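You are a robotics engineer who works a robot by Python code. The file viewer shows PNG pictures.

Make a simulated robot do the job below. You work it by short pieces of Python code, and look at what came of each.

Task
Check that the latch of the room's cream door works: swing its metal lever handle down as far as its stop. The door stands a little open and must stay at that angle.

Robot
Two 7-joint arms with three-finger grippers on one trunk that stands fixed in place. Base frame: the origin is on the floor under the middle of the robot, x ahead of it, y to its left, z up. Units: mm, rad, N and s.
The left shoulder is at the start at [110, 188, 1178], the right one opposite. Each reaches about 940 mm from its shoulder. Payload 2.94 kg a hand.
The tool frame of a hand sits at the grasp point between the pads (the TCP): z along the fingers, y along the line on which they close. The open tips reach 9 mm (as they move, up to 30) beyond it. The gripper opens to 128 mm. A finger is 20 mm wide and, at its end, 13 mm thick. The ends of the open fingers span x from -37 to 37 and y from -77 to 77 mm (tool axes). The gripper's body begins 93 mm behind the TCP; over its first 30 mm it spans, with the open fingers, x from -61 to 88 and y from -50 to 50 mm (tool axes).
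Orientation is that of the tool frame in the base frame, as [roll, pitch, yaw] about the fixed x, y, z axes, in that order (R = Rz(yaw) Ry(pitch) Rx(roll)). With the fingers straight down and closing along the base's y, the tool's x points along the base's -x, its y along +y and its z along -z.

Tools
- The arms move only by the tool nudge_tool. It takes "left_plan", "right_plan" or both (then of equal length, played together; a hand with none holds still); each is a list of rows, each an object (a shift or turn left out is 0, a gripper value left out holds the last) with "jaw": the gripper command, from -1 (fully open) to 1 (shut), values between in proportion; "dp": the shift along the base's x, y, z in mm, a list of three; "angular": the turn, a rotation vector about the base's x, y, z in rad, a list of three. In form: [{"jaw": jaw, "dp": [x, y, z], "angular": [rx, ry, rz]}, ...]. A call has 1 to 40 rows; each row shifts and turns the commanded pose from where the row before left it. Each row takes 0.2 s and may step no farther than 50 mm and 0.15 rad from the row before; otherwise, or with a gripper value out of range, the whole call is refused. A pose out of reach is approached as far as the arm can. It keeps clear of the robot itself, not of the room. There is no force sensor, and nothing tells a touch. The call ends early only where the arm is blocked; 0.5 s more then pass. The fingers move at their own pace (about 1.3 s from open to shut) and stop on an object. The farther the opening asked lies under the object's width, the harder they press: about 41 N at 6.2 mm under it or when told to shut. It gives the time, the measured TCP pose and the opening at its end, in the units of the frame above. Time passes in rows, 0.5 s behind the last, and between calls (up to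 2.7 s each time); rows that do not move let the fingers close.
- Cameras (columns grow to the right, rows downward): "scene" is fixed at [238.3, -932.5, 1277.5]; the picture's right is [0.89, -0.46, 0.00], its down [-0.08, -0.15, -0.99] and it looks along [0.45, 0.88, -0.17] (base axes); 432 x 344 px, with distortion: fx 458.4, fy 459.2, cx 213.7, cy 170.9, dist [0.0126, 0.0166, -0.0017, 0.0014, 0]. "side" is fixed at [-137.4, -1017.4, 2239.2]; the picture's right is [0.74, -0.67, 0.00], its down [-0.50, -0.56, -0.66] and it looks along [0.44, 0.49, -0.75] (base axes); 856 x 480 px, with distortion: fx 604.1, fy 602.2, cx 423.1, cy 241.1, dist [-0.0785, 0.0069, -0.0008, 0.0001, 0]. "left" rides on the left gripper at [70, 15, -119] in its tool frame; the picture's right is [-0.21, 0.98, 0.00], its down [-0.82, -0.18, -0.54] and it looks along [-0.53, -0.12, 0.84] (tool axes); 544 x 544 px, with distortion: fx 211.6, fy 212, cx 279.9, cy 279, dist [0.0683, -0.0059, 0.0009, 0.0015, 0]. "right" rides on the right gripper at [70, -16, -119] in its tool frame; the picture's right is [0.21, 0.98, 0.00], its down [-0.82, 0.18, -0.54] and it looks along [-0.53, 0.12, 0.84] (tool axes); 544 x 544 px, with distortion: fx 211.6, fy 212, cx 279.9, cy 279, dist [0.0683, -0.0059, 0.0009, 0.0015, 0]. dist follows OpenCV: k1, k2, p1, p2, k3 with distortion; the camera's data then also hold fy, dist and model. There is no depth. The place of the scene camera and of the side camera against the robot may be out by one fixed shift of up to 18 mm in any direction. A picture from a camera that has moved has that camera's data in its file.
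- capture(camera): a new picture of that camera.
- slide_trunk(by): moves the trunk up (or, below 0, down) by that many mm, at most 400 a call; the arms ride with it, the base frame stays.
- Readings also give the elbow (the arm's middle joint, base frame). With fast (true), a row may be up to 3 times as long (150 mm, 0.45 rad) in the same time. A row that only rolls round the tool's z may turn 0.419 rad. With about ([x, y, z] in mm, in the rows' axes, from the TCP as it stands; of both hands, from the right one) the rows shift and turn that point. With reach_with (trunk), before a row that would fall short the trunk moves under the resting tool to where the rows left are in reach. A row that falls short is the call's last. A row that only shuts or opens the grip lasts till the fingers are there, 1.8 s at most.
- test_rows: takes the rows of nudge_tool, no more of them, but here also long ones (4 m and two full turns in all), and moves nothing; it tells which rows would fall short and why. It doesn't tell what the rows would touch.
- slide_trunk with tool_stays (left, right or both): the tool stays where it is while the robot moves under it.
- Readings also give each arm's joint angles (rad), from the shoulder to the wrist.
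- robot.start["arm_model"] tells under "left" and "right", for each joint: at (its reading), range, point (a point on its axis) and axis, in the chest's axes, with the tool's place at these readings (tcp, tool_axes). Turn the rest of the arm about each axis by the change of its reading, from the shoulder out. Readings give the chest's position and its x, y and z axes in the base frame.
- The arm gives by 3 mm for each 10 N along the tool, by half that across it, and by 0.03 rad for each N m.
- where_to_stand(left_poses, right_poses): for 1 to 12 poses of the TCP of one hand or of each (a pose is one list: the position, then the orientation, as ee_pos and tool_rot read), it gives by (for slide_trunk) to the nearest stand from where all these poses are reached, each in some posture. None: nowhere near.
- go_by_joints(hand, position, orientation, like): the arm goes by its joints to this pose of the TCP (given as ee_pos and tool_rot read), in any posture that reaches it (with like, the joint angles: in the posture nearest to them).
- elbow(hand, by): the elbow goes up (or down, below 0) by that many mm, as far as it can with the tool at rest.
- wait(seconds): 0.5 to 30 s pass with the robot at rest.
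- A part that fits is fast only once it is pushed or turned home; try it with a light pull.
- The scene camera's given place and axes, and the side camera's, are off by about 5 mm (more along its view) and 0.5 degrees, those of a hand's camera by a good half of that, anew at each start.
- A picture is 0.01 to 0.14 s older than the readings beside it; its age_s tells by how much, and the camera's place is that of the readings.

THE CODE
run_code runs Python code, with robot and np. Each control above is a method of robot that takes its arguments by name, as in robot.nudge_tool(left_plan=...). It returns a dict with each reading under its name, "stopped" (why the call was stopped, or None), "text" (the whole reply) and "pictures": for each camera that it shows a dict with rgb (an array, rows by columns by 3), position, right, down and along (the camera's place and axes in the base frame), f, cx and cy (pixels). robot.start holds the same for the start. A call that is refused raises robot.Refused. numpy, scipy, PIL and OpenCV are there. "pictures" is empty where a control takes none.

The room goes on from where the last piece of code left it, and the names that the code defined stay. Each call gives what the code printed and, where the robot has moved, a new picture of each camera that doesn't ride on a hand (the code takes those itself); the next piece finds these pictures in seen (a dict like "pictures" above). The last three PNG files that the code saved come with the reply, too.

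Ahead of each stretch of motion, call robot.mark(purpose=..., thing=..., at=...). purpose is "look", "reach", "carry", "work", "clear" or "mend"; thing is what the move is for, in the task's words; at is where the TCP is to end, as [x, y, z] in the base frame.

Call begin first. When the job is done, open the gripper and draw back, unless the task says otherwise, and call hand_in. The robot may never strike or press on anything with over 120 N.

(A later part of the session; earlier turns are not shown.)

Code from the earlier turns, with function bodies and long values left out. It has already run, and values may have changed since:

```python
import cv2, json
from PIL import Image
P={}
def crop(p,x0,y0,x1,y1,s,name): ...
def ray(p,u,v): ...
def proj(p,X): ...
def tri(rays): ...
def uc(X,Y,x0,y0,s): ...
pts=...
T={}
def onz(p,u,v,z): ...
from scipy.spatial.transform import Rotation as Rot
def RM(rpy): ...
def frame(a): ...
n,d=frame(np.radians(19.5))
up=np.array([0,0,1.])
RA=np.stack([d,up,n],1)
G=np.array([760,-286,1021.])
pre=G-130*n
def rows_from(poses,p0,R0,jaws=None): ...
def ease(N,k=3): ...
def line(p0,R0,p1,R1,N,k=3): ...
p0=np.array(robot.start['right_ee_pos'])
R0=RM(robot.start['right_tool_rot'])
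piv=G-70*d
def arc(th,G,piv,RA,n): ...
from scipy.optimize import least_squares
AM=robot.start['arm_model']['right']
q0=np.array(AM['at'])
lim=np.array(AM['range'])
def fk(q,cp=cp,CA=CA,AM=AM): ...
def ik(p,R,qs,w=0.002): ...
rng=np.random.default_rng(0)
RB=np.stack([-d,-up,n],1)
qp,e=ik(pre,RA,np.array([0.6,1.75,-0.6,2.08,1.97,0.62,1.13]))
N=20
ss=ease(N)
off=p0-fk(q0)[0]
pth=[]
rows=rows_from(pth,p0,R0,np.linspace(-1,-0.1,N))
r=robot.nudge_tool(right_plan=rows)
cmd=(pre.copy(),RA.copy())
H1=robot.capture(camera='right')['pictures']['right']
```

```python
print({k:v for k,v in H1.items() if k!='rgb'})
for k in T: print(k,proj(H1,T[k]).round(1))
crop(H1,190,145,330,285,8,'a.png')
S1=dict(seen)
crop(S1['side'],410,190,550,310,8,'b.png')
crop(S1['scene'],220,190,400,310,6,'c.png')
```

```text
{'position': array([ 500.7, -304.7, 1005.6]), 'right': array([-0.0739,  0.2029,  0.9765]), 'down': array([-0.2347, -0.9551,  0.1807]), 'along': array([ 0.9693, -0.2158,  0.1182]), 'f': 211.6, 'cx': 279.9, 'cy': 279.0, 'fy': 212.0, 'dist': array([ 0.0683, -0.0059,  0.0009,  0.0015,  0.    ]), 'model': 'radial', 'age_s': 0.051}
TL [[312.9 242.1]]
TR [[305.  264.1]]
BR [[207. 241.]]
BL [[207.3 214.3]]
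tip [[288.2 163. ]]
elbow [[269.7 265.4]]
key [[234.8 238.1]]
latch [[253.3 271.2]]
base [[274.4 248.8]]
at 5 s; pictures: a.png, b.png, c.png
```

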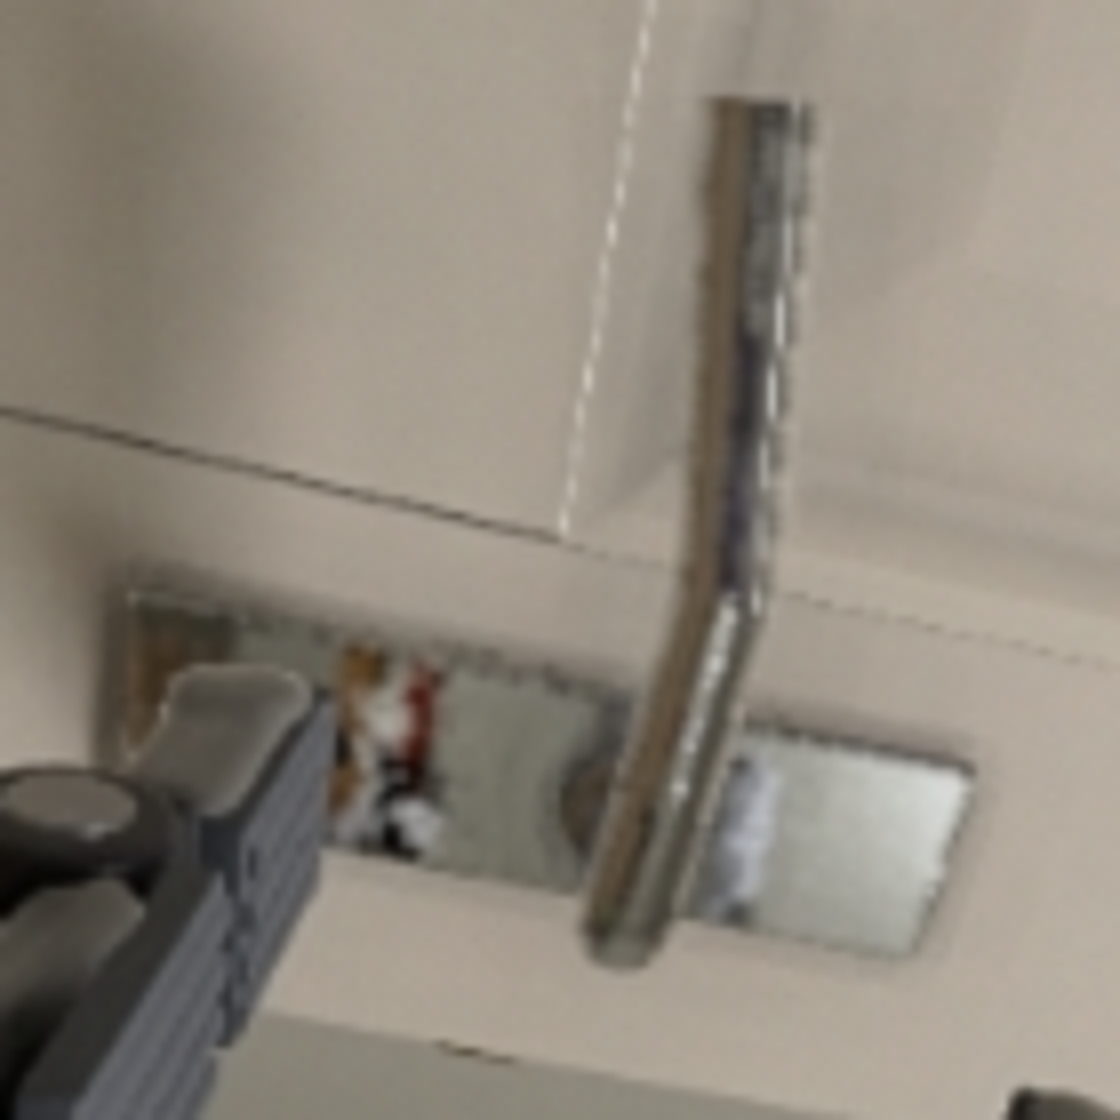

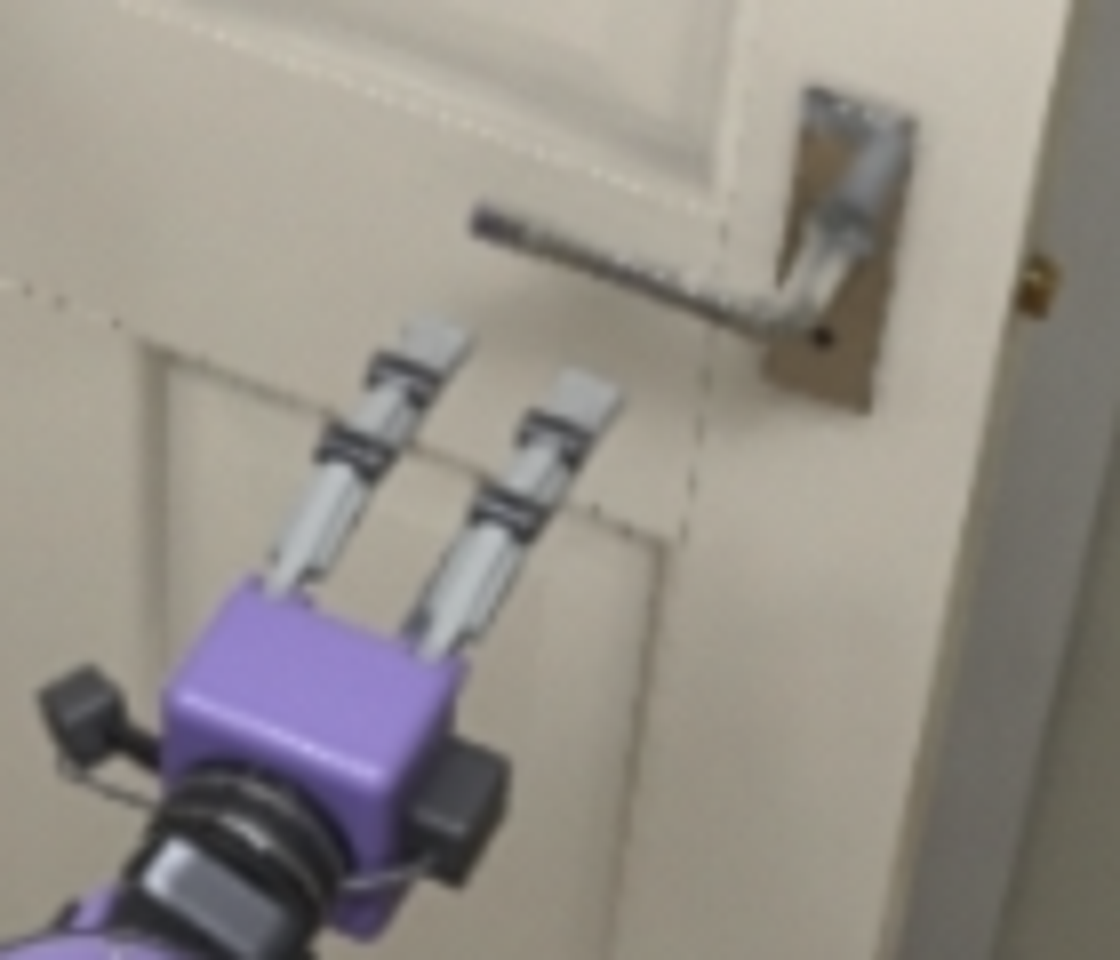

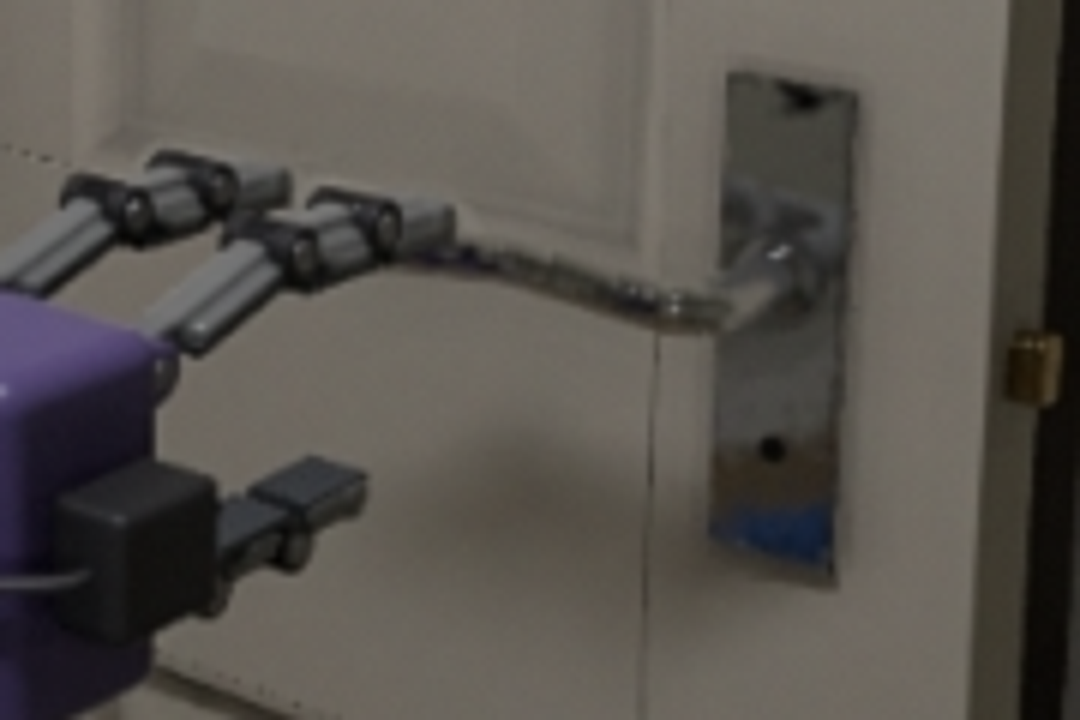

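```python
obs=[]
def add(cam,p,name,X,Y,c,sg=0.6): obs.append((cam,p,name,np.array(uc(X,Y,*c)),sg))
for k,(a,b) in pts.items():
    sg=1.2 if k in('BL','elbow','base','latch') else .6
    add('scene',P['scene'],k,*a,(260,180,7),sg);add('side',P['side'],k,*b,(450,180,9),sg)
c=(190,145,8)
for k,xy in dict(TL=(972,768),TR=(915,957),BL=(128,595),tip=(762,102),elbow=(626,935),U1=(563,540)).items(): add('right',H1,k,*xy,c,1.2 if k=='elbow' else .6)
add('right',H1,'L1tr',226,355,(0,0,2))
c=(410,190,8)
add('side',P['side'],'U1',725,215,c,1);add('side',P['side'],'L1tr',683,543,c,1)
c=(250,200,5)
for k,xy in dict(Dc=(137,221),Dh=(775,137),key=(235,931),L1tr=(291,707),L1br=(235,300),L1bl=(447,266),L2br=(545,260),L2tr=(832,665)).items(): add('right',P['right'],k,*xy,c,.8)
c=(140,130,4)
for k,xy in dict(Dc=(387,415),Dh=(853,103),L1br=(428,438),L1bl=(570,352),L1tr=(330,720),L2br=(645,302),L2tr=(712,516),tip=(262,858),elbow=(103,945)).items(): add('left',P['left'],k,*xy,c,1.2)
add('side',P['side'],'Dc',783,1185,(240,0,3),1)
# fingertips (free points, tied to tool symmetric)
c=(410,190,8);add('side',P['side'],'f1',445,325,c,.8);add('side',P['side'],'f2',597,380,c,.8)
c=(220,190,6);add('scene',P['scene'],'f1',283,178,c,1);add('scene',P['scene'],'f2',445,215,c,1);add('scene',P['scene'],'f3',342,478,c,1)
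c=(0,0,2);add('right',H1,'f1',690,458,c,2);add('right',H1,'f2',637,583,c,2);add('right',H1,'f3',445,478,c,2)
names=sorted({o[2] for o in obs});cams=['scene','side','left','right']
X0={k:tri([ray(o[1],*o[3]) for o in obs if o[2]==k])[0] for k in names}
def adj(p,v,hand,sh):
    B=np.stack([p['right'],p['down'],p['along']],1);B2=B@Rot.from_rotvec(v[3:]).as_matrix()
    q=dict(p);q['position']=p['position']+B@v[:3]+(0 if hand else sh);q['right'],q['down'],q['along']=B2.T;return q
tcp1=np.array(r['right_ee_pos']);R1=RM(r['right_tool_rot'])
def unpack(x):
    return x[:24].reshape(4,6),x[24:27],x[27],x[28],x[29],x[30],dict(zip(names,x[31:].reshape(-1,3)))
def res(x):
    cv,sh,a,dd,ft,fy,X=unpack(x);o=[];nn,ddir=frame(a)
    for cam,p,k,uv,sg in obs:
        q=adj(p,cv[cams.index(cam)],cam in('left','right'),sh);o+=list((proj(q,X[k])[0]-uv)/sg)
    for i in range(4):
        s=1 if i<2 else .55
        o+=list(cv[i,:3]/(np.array([3,3,6])*s))+list(cv[i,3:]/(.006*s))
    o+=list(sh/8)
    for k in names:
        if k[0] in 'LUD': o.append((X[k]@nn-dd)/2)
        if k in('TL','TR','BL','BR','key'): o.append((X[k]@nn-dd+5)/2.5)
    o+=[(X['TL'][2]-X['TR'][2])/1,(X['BL'][2]-X['BR'][2])/1,(X['TL']-X['BL'])@ddir,(X['TR']-X['BR'])@ddir,(X['Dc'][2]-X['Dh'][2])/2,(X['Dc'][2]-8)/5]
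    for k,t in(('f1',(27,fy,ft)),('f2',(-27,fy,ft)),('f3',(0,-fy,ft))): o+=list((X[k]-tcp1-R1@np.array(t))/2)
    o+=[(ft-24)/4,(fy-41)/2]
    return np.array(o)
x0=np.r_[np.zeros(27),np.radians(19.5),680,24,41,np.concatenate([X0[k] for k in names])]
s=least_squares(res,x0,x_scale='jac',loss='soft_l1')
cv,sh,a,dd,ft,fy,X=unpack(s.x);n,d=frame(a)
print(np.degrees(a),dd,sh.round(1),ft,fy,cv.round(3),s.cost,len(s.fun)-len(s.x))
for k in names: print(k,X[k].round(1),'n,d,z',round(X[k]@n,1),round(X[k]@d,1),round(X[k][2],1))
def A_(p,cam): return adj(p,cv[cams.index(cam)],cam in('left','right'),sh)
```

```text
20.198351422796307 656.5514115890697 [-5.8  6.2 -3.6] 28.455139591284258 41.3419007603168 [[-0.76   0.382  1.371 -0.     0.001  0.   ]
 [-0.173  0.022  0.082 -0.004 -0.002 -0.   ]
 [ 0.154  0.502 -1.657  0.     0.001 -0.   ]
 [ 1.87   0.913 -0.82  -0.003 -0.001  0.001]] 18.20591315106104 72
BL [ 808.4 -311.   928.1] n,d,z 651.3 -571.0 928.1
BR [ 823.9 -348.2  927.7] n,d,z 653.0 -611.2 927.7
Dc [ 841.6 -388.1    7.9] n,d,z 655.9 -654.8 7.9
Dh [571.7 346.9   8. ] n,d,z 656.3 128.2 8.0
L1bl [724.4 -68.  240.8] n,d,z 656.4 -313.9 240.8
L1br [ 803.9 -283.1  248.3] n,d,z 656.7 -543.2 248.3
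L1tr [ 805.3 -286.9  817.8] n,d,z 656.8 -547.3 817.8
L2br [689.2  28.5 249.9] n,d,z 656.7 -211.2 249.9
L2tr [690.3  26.1 817.3] n,d,z 656.9 -213.9 817.3
TL [ 808.6 -310.4 1078.8] n,d,z 651.8 -570.5 1078.8
TR [ 822.8 -348.1 1079.1] n,d,z 652.1 -610.8 1079.1
U1 [ 805.2 -287.   998.8] n,d,z 656.6 -547.4 998.8
base [ 811.  -333.5 1026.1] n,d,z 646.0 -593.0 1026.1
elbow [ 771.4 -347.7 1019.5] n,d,z 604.0 -592.6 1019.5
f1 [ 653.2 -295.6 1063.4] n,d,z 511.0 -503.0 1063.4
f2 [ 671.9 -347.9 1063.2] n,d,z 510.5 -558.5 1063.2
f3 [ 662.5 -320.1  979.9] n,d,z 511.2 -529.2 979.9
key [ 813.8 -330.1  965.8] n,d,z 649.8 -590.8 965.8
latch [ 859.6 -384.4 1001.1] n,d,z 674.0 -657.6 1001.1
tip [ 725.4 -238.7 1015.6] n,d,z 598.4 -474.5 1015.6
at 5 s; pictures: none, as the robot has not moved
```

```python
def onn(p,uv,nv):
    o,dr=ray(p,*uv);Y=o+dr*(nv-o@n)/(dr@n);return np.array([Y@n,Y@d,Y[2]])
def W(nv,dv,z): return nv*n+dv*d+z*up
Hh=A_(H1,'right');Sc=A_(P['scene'],'scene');Si=A_(P['side'],'side')
c=(190,145,8)
for y,xl,xr in[(105,706,820),(200,703,813),(300,700,803),(400,695,792),(500,690,781),(600,678,765),(700,648,745),(800,617,718),(900,590,682),(935,585,668)]:
    A=onn(Hh,uc(xl,y,*c),601);B=onn(Hh,uc(xr,y,*c),601);print(((A+B)/2).round(1),np.linalg.norm(A-B).round(1))
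print('rose',onn(Hh,uc(562,795,*c),648).round(1),onn(Hh,uc(778,840,*c),648).round(1))
print('scene');c=(260,180,7)
for xy in[(140,360),(220,365),(300,373),(380,395),(450,420),(510,435),(560,436)]: print(onn(Sc,uc(*xy,*c),601).round(1))
print('side');c=(450,180,9)
for xy in[(175,338),(250,362),(330,390),(400,418),(470,447),(530,460)]: print(onn(Si,uc(*xy,*c),601).round(1))
def overlay(p,q,c,wh,segs,name):
    x0,y0,s=c
    im=cv2.resize(p['rgb'][y0:y0+wh[1],x0:x0+wh[0]],None,fx=s,fy=s,interpolation=cv2.INTER_CUBIC)
    for sg,col in segs:
        uv=(proj(q,sg)-[x0,y0]+.5)*s-.5
        cv2.polylines(im,[uv.round().astype(np.int32)],False,col,1,cv2.LINE_AA)
    Image.fromarray(im).save(name)
zs=1023
circ=lambda nv,rr:[W(nv,-591+rr*np.cos(t),zs+rr*np.sin(t)) for t in np.linspace(0,2*np.pi,40)]
segs=[([W(652,-591,zs),W(601,-591,zs)],(255,0,0)),(circ(650,16),(0,255,0)),(circ(601,8),(0,255,0))]
overlay(H1,Hh,(240,220,12),(80,60),segs,'a.png');overlay(P['scene'],Sc,(315,205,16),(60,55),segs,'b.png');overlay(P['side'],Si,(490,195,18),(45,50),segs,'c.png')
```

```text
[ 601.  -475.  1015.7] 13.7
[ 601.  -484.8 1017.4] 13.6
[ 601.  -495.8 1019.1] 13.2
[ 601.  -507.6 1020.8] 12.8
[ 601.  -520.3 1022.6] 12.4
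[ 601.  -534.  1023.6] 12.3
[ 601.  -549.1 1023.2] 14.2
[ 601.  -565.5 1022.2] 15.3
[ 601.  -583.2 1020.7] 14.5
[ 601.  -589.7 1020.4] 13.2
rose [ 648.  -589.8 1006.2] [ 648.  -590.1 1046.5]
scene
[ 601.  -472.9 1015.3]
[ 601.  -498.2 1019.2]
[ 601.  -522.6 1022.1]
[ 601.  -546.2 1021.3]
[ 601.  -566.2 1019.1]
[ 601.  -582.7 1018.9]
[ 601.  -596.  1021.7]
side
[ 601.  -474.7 1013.4]
[ 601. -500. 1015.]
[ 601.  -526.9 1015.7]
[ 601.  -550.3 1014.8]
[ 601.  -573.5 1013.4]
[ 601.  -592.8 1017.3]
at 5 s; pictures: a.png, b.png, c.png
```

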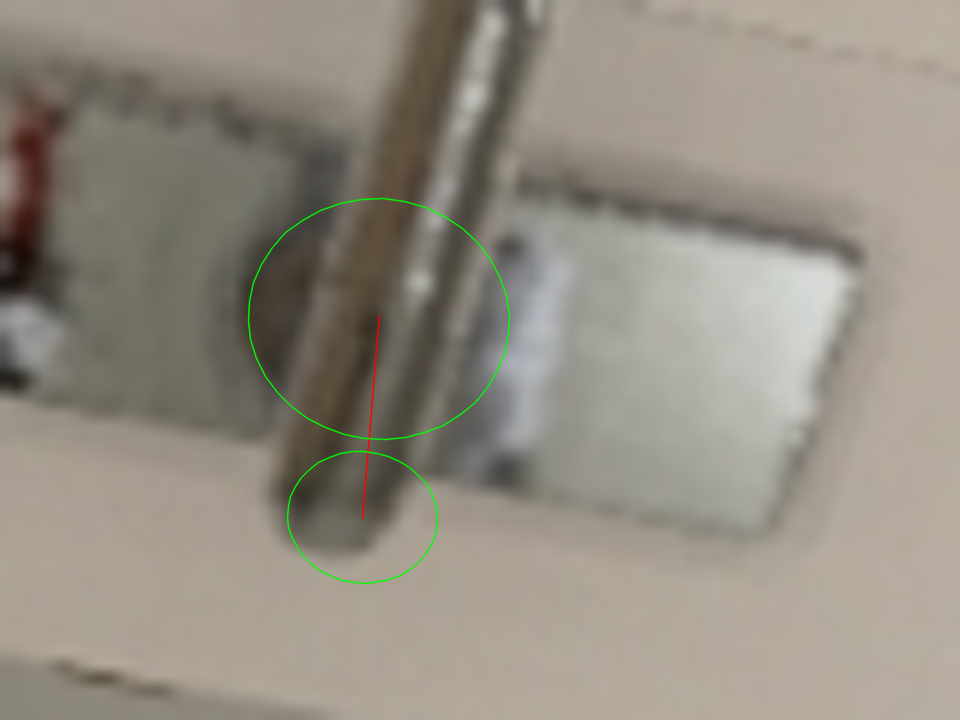

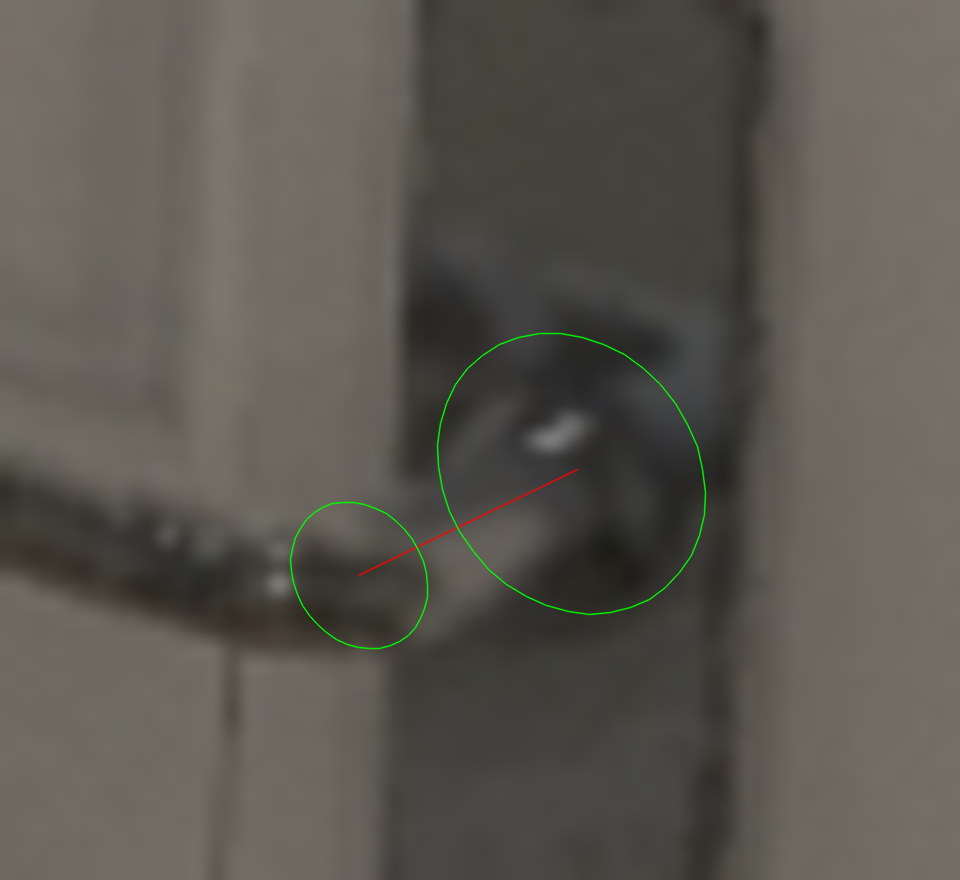

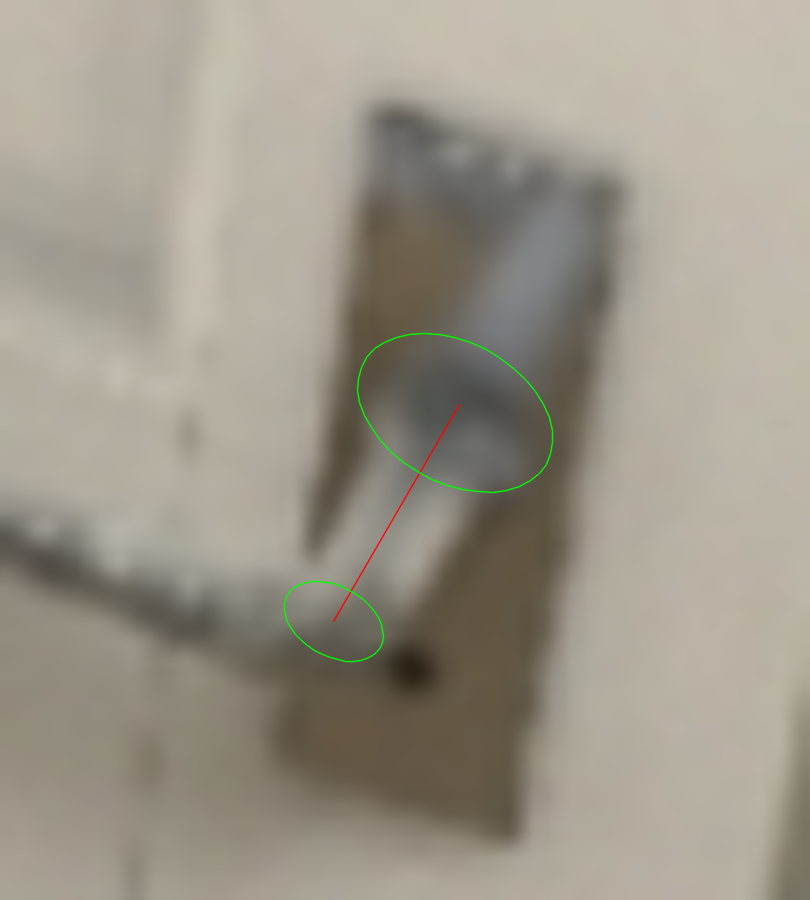

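```python
RA=np.stack([d,up,n],1)
Rg=Rot.from_rotvec(-n*np.radians(3.5)).as_matrix()@RA
G=W(588,-523,1021.5)
piv=W(588,-591,1021.5)
print(G,cmd[0]@n,cmd[0]@d)
N=7
rows=rows_from(line(*cmd,G,Rg,N,2.5),*cmd,np.linspace(-0.1,0.35,N))
robot.mark(purpose='reach',thing="the door's metal lever handle",at=G.tolist())
r=robot.nudge_tool(right_plan=rows);print(r['text'])
cmd=(G.copy(),Rg.copy())
def err(r):
    p=np.array(r['right_ee_pos']);R=RM(r['right_tool_rot']);e=p-cmd[0];w=Rot.from_matrix(R@cmd[1].T).as_rotvec()
    print('t',r['time_s'],'stopped',r['stopped'],'pos ndz',np.round([p@n,p@d,p[2]],1),'err ndz',np.round([e@n,e@d,e[2]],1),'tool',(cmd[1].T@e).round(1),'rot err deg ndz',np.degrees([w@n,w@d,w[2]]).round(2),'open',r['right_opening'])
err(r)
H2=robot.capture(camera='right')['pictures']['right']
crop(H2,130,130,430,430,4,'a.png')
S2={c:robot.capture(camera=c)['pictures'][c] for c in('scene','side')}
crop(S2['side'],430,180,570,300,8,'b.png')
crop(S2['scene'],240,190,420,310,6,'c.png')
```

```text
[ 732.41657436 -287.81758391 1021.5       ] 484.524342216457 -529.2334845911759
time_s: 6.4
left_ee_pos: [487.2, -29.9, 1193.3]
left_tool_rot: [3.141, 0.001, -3.141]
left_opening: 127.9
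left_joint angles: [2.264, 0.805, -0.913, 1.721, -1.227, 2.004, -1.593]
left_elbow: [448.4, 269.0, 1279.5]
right_ee_pos: [730.9, -287.4, 1021.6]
right_tool_rot: [1.571, 0.059, 1.924]
right_opening: 41.1
right_joint angles: [1.03, 1.546, -0.813, 1.873, 2.162, 0.429, 0.826]
right_elbow: [233.3, -533.6, 1133.3]
right joints allow a turn about the tool's z of: [3.142, -4.014]
trunk travel left (down, up): [-375.0, 172.0]
chest position: [60.6, 0.5, 1167.5]
chest axes: [[0.8612, 0.0, -0.5082], [0.0, 1.0, 0.0], [0.5082, 0.0, 0.8612]]
t 6.4 stopped None pos ndz [ 586.7 -522.1 1021.6] err ndz [-1.3  0.9  0.1] tool [ 0.9  0.2 -1.3] rot err deg ndz [0.12 0.01 0.04] open 41.1
at 6 s; pictures: scene, side, a.png, b.png, c.png
```

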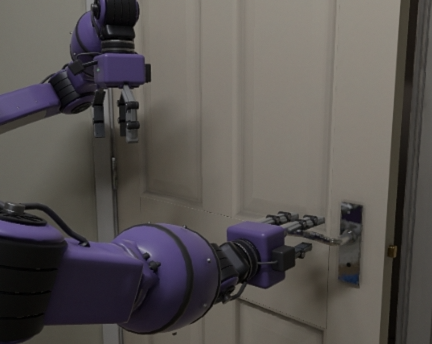

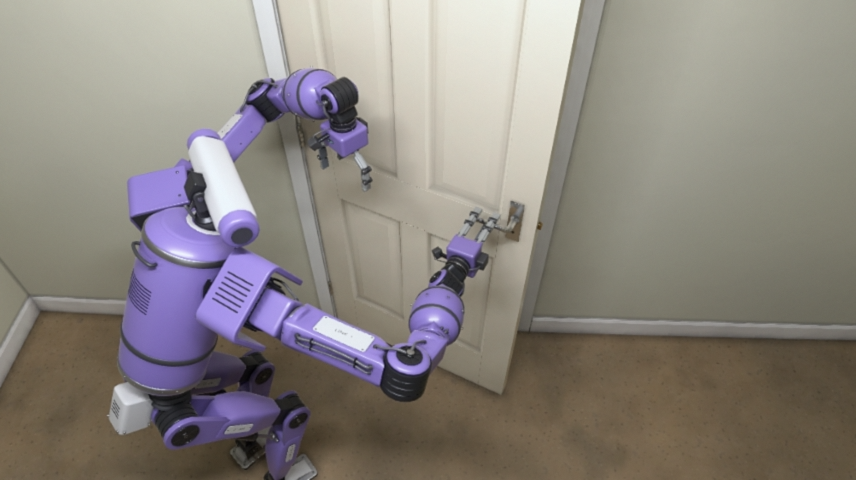

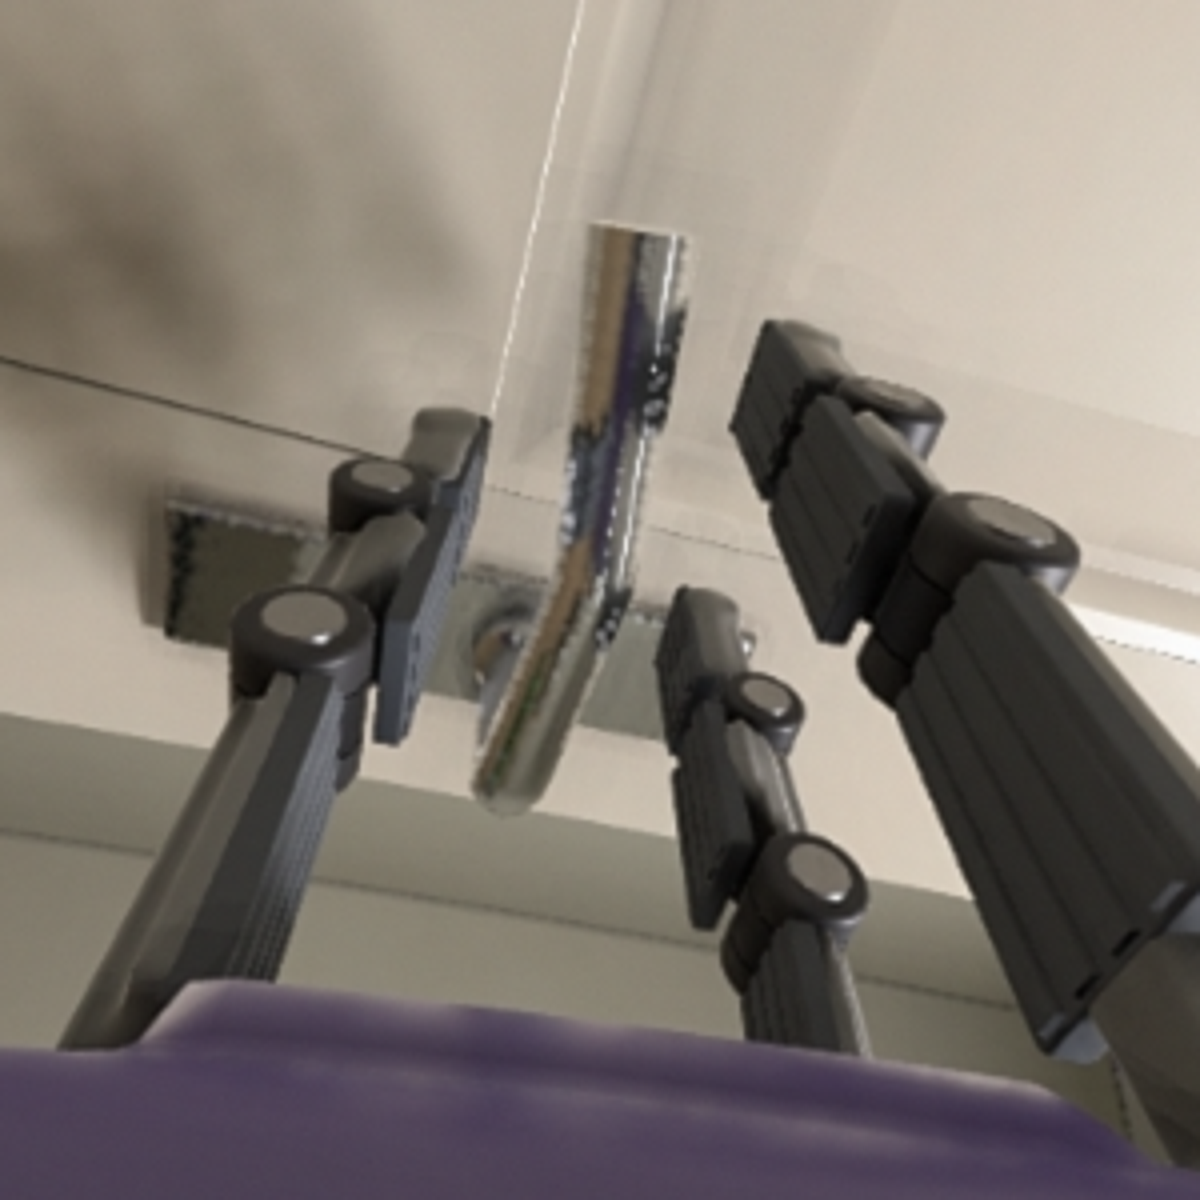

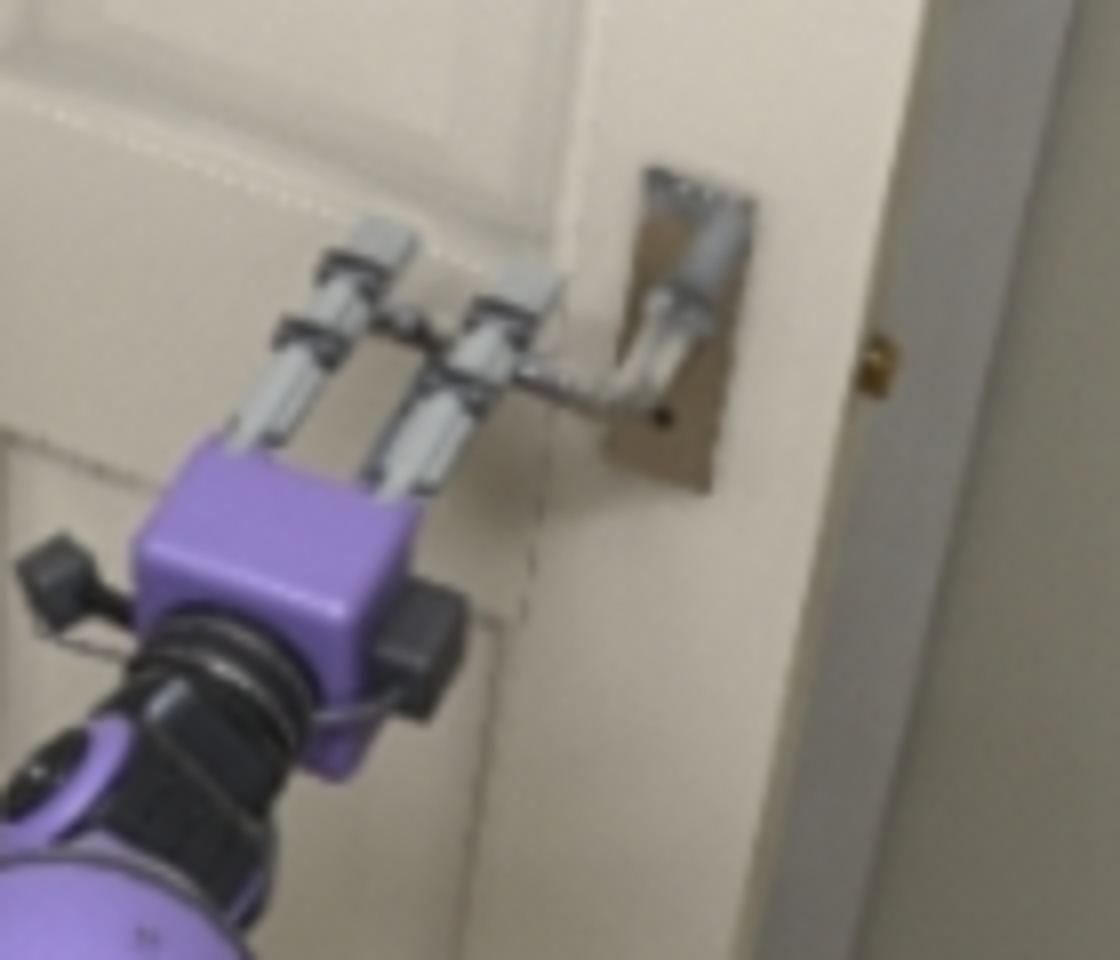

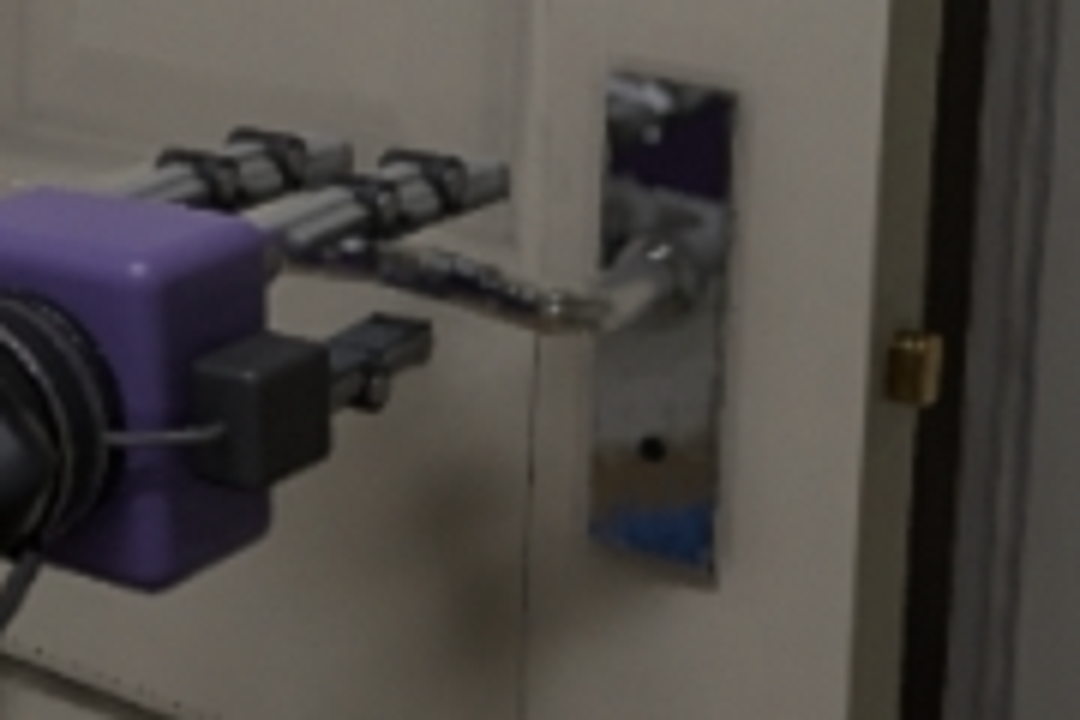

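```python
Hh2=A_(H2,'right');c=(130,130,4)
def ndz(Y): return np.round([Y@n,Y@d,Y[2]],1)
for k,a1,a2 in[('tip',(762,102),(639,231)),('elbow',(626,935),(506,785)),('BL',(128,595),(168,504))]:
    Y,e=tri([ray(Hh,*uc(*a1,190,145,8)),ray(Hh2,*uc(*a2,*c))]);print(k,ndz(Y),e)
for y,xl,xr in[(235,588,690),(330,580,684),(430,570,662),(520,560,640),(600,545,626),(700,503,582),(780,474,542)]:
    A=onn(Hh2,uc(xl,y,*c),597);B=onn(Hh2,uc(xr,y,*c),597);M=(A+B)/2;print(M.round(1),np.linalg.norm(A-B).round(1),(Rg.T@(W(*M)-np.array(r['right_ee_pos']))).round(1))
print(onn(Hh2,uc(168,504,*c),652),onn(Hh2,uc(165,637,*c),652))
```

```text
tip [ 589.2 -473.9 1015.2] [0.0, 0.0]
elbow [ 597.5 -587.7 1020.4] [0.3, 0.3]
BL [ 651.  -571.7  929.3] [1.0, 1.0]
[ 597.  -475.6 1016. ] 14.5 [46.7 -2.7 10.3]
[ 597.  -488.5 1018.9] 15.7 [33.7 -0.7 10.3]
[ 597.  -504.3 1021. ] 14.9 [17.8  0.5 10.3]
[ 597.  -520.8 1022.9] 13.8 [ 1.2  1.4 10.3]
[ 597.  -537.3 1024.8] 14.8 [-15.4   2.2  10.3]
[ 597.  -562.5 1022.7] 15.7 [-40.4  -1.4  10.3]
[ 597.  -585.6 1020.8] 14.4 [-63.4  -4.7  10.3]
[ 652.         -572.74492592  929.8248737 ] [ 652.         -613.48566058  929.24255649]
at 6 s; pictures: none, as the robot has not moved
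```

```python
robot.mark(purpose='reach',thing="the door's metal lever handle",at=G.tolist())
r=robot.nudge_tool(right_plan=[{'jaw':1}]);err(r)
Hc=robot.capture(camera='right')['pictures']['right']
th=0.
def swing(t1,N,k=2):
    global th,cmd
    po=[arc(np.radians(th+(t1-th)*s),G,piv,Rg,n) for s in ease(N,k)]
    r=robot.nudge_tool(right_plan=rows_from(po,*cmd));cmd=po[-1];th=t1
    err(r);p=np.array(r['right_ee_pos'])-piv
    print('cmd',t1,'measured TCP angle',np.degrees(np.arctan2(-p[2],p@d)).round(1),'radius',np.hypot(p[2],p@d).round(1))
    return r
def look():
    H=robot.capture(camera='right')['pictures']['right']
    S={c:robot.capture(camera=c)['pictures'][c] for c in('scene','side')}
    crop(H,130,130,430,430,3,'a.png');crop(S['side'],430,180,570,300,7,'b.png');crop(S['scene'],240,190,420,310,6,'c.png')
    S['right']=H;return S
if 8<r['right_opening']<20:
    robot.mark(purpose='work',thing="swing the lever handle down to its stop",at=arc(np.radians(22),G,piv,Rg,n)[0].tolist())
    r=swing(22,8)
L={};L[th]=look()
```

```text
t 7.4 stopped None pos ndz [ 586.7 -522.1 1021.9] err ndz [-1.3  0.9  0.4] tool [ 0.9  0.5 -1.3] rot err deg ndz [-0.05 -0.05 -0.13] open 14.8
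t 9.3 stopped None pos ndz [ 587.4 -528.5  998.1] err ndz [-0.6 -0.6  2.1] tool [-1.4  1.6 -0.6] rot err deg ndz [-0.05 -0.09  0.08] open 14.8
cmd 22 measured TCP angle 20.5 radius 66.7
at 9 s; pictures: scene, side, a.png, b.png, c.png
```

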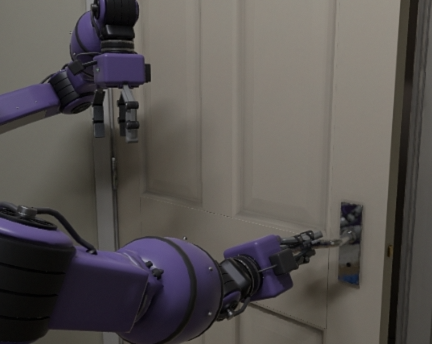

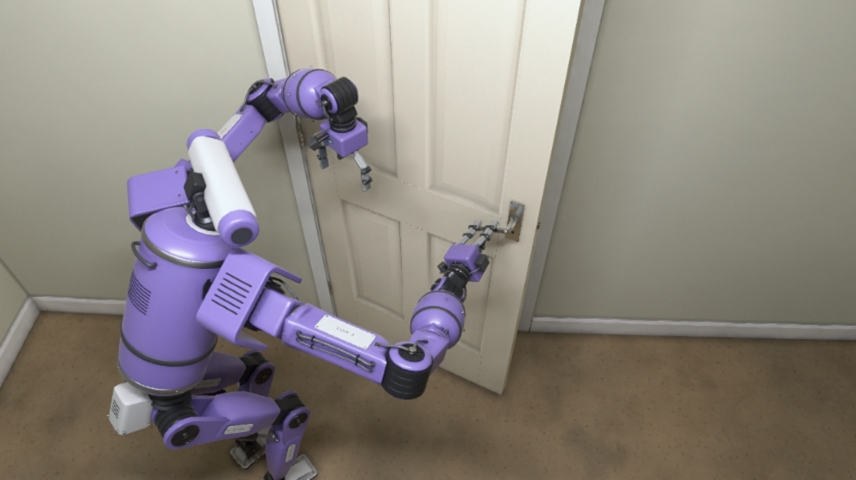

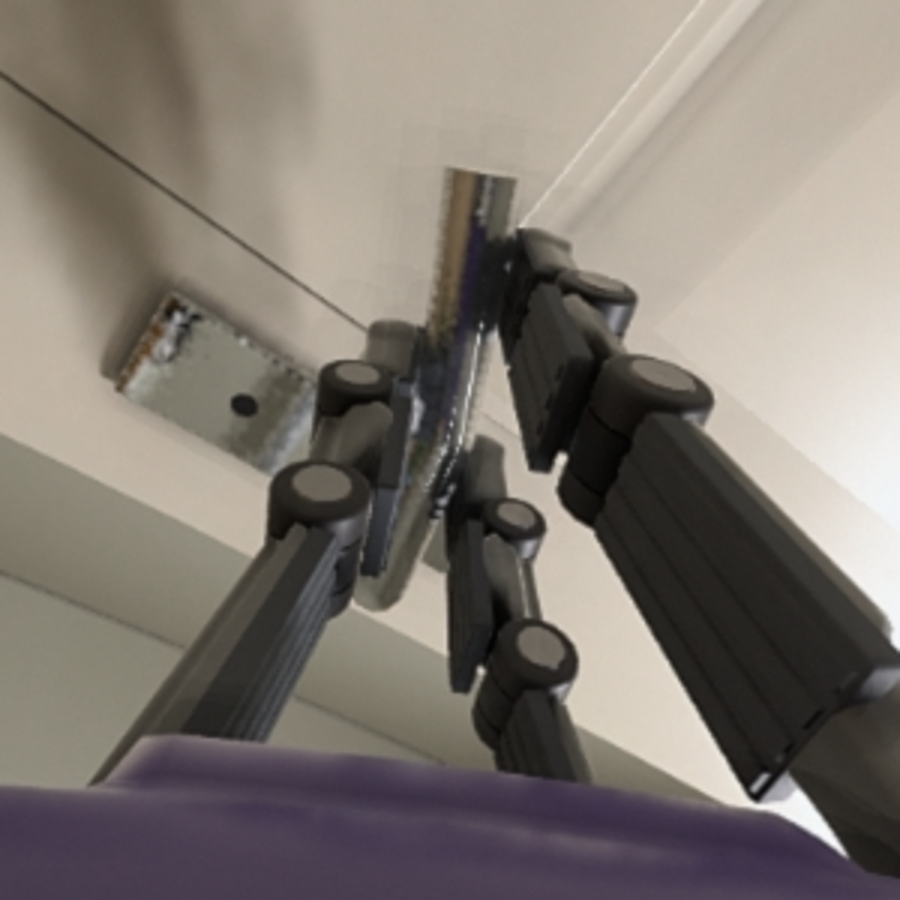

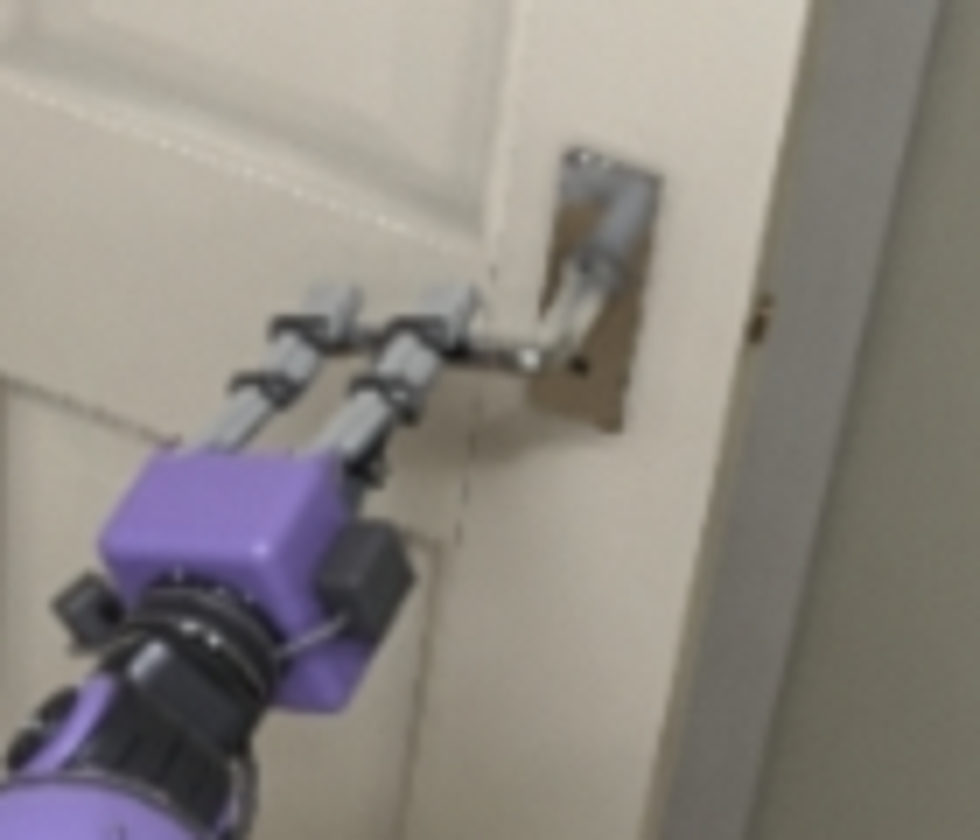

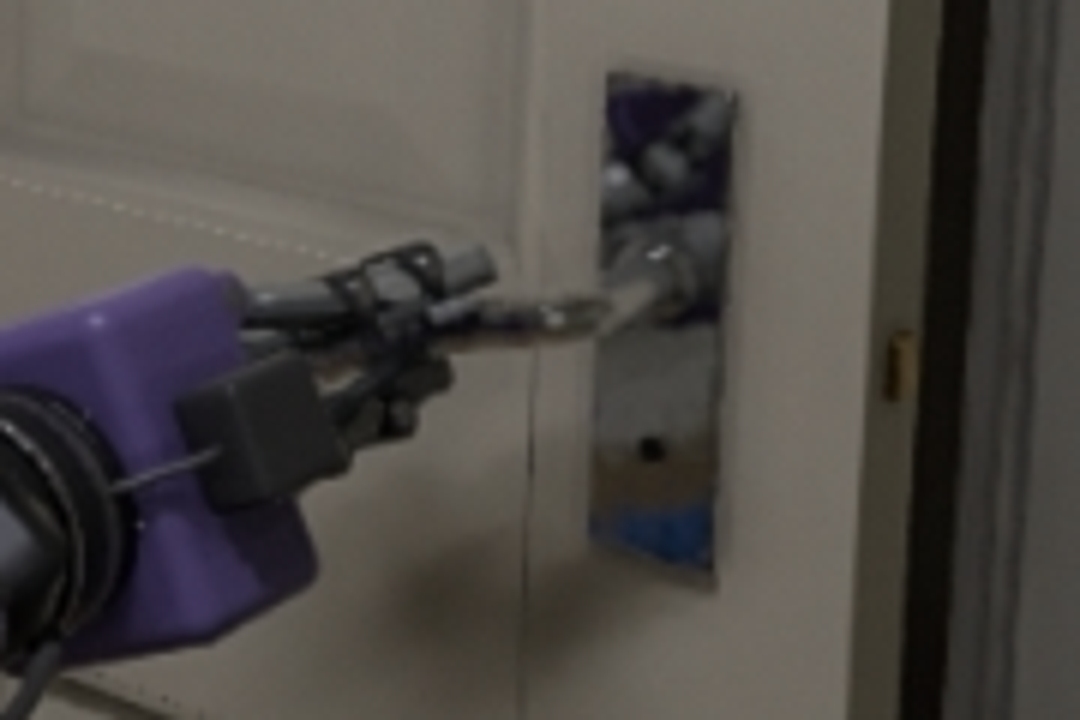

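```python
robot.mark(purpose='work',thing="swing the lever handle down to its stop",at=arc(np.radians(31),G,piv,Rg,n)[0].tolist())
r=swing(31,4,1.5)
L[th]=look()
```

```text
t 10.6 stopped None pos ndz [ 587.2 -532.6  987.6] err ndz [-0.8  0.1  1.1] tool [-0.5  1.  -0.8] rot err deg ndz [-0.28 -0.08  0.1 ] open 14.8
cmd 31 measured TCP angle 30.1 radius 67.5
at 11 s; pictures: scene, side, a.png, b.png, c.png
```

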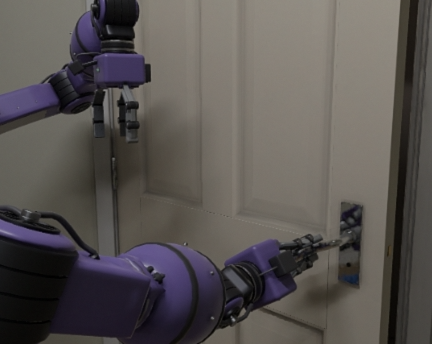

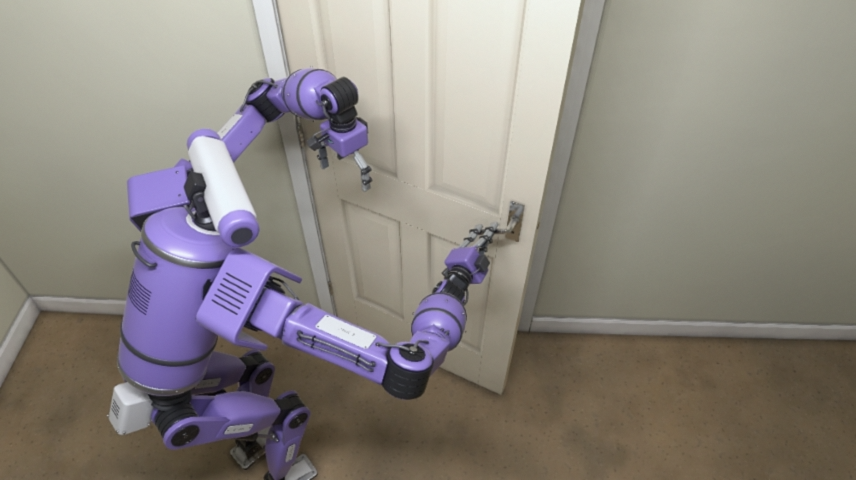

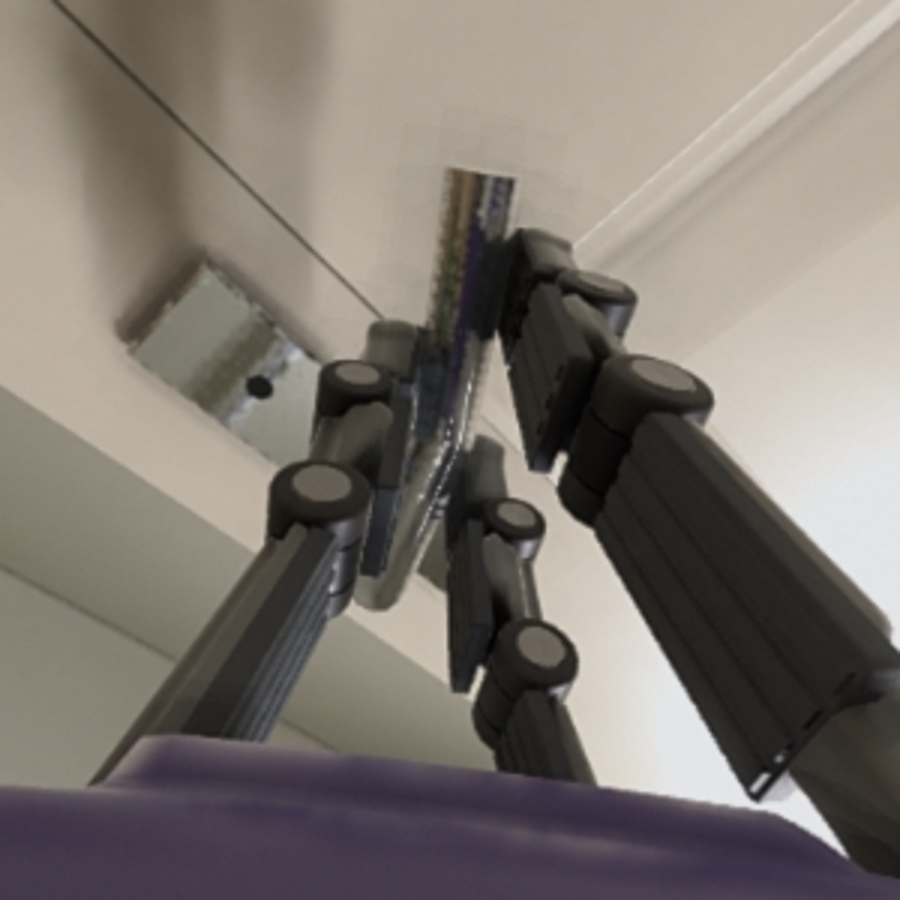

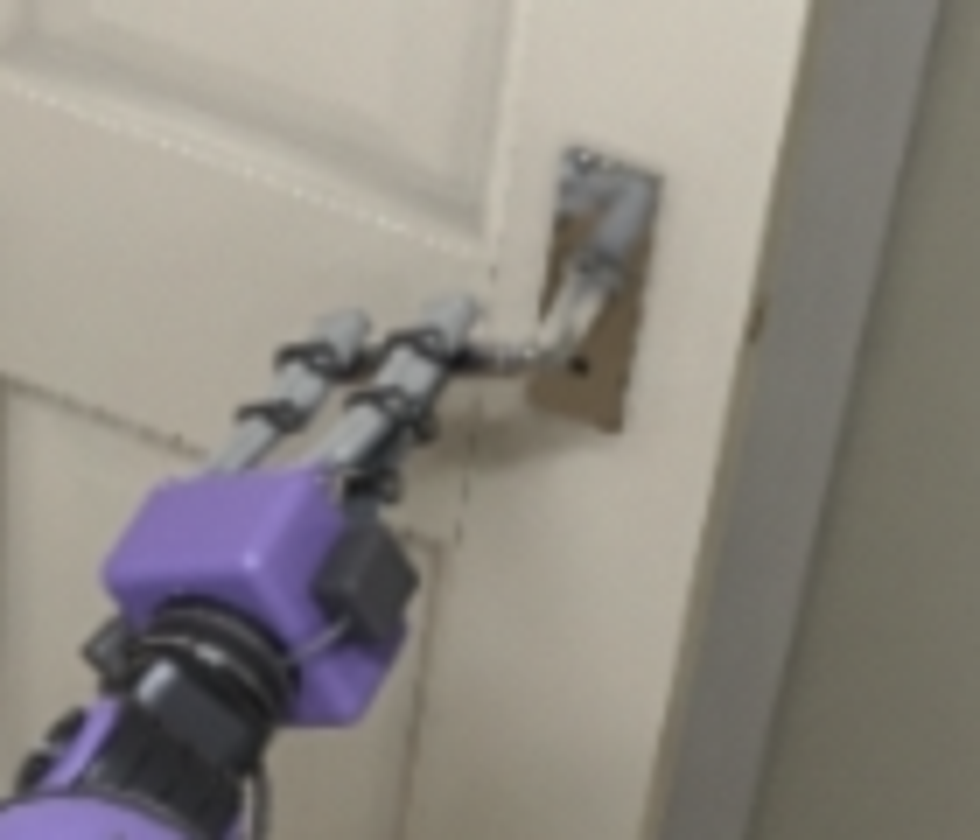

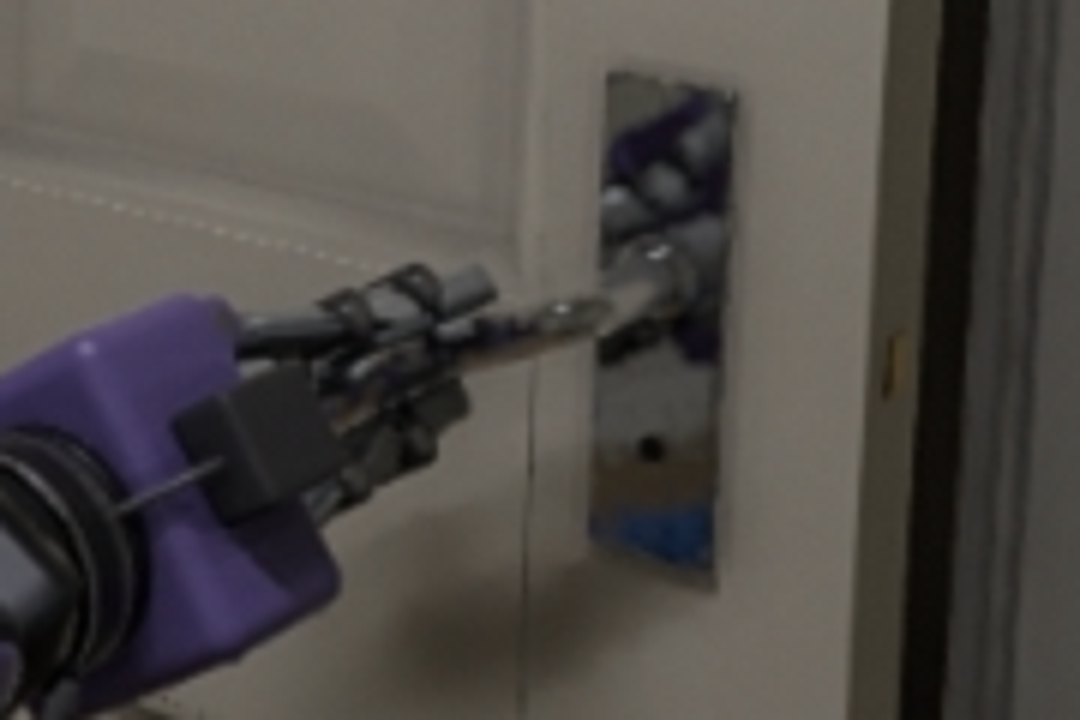

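```python
robot.mark(purpose='work',thing="swing the lever handle down to its stop",at=arc(np.radians(37),G,piv,Rg,n)[0].tolist())
r=swing(37,3,1.2)
L[th]=look()
```

```text
t 11.4 stopped None pos ndz [ 587.6 -536.   981.1] err ndz [-0.4  0.7  0.5] tool [ 0.2  0.8 -0.4] rot err deg ndz [ 0.11 -0.03  0.01] open 14.8
cmd 37 measured TCP angle 36.3 radius 68.2
at 11 s; pictures: scene, side, a.png, b.png, c.png
```

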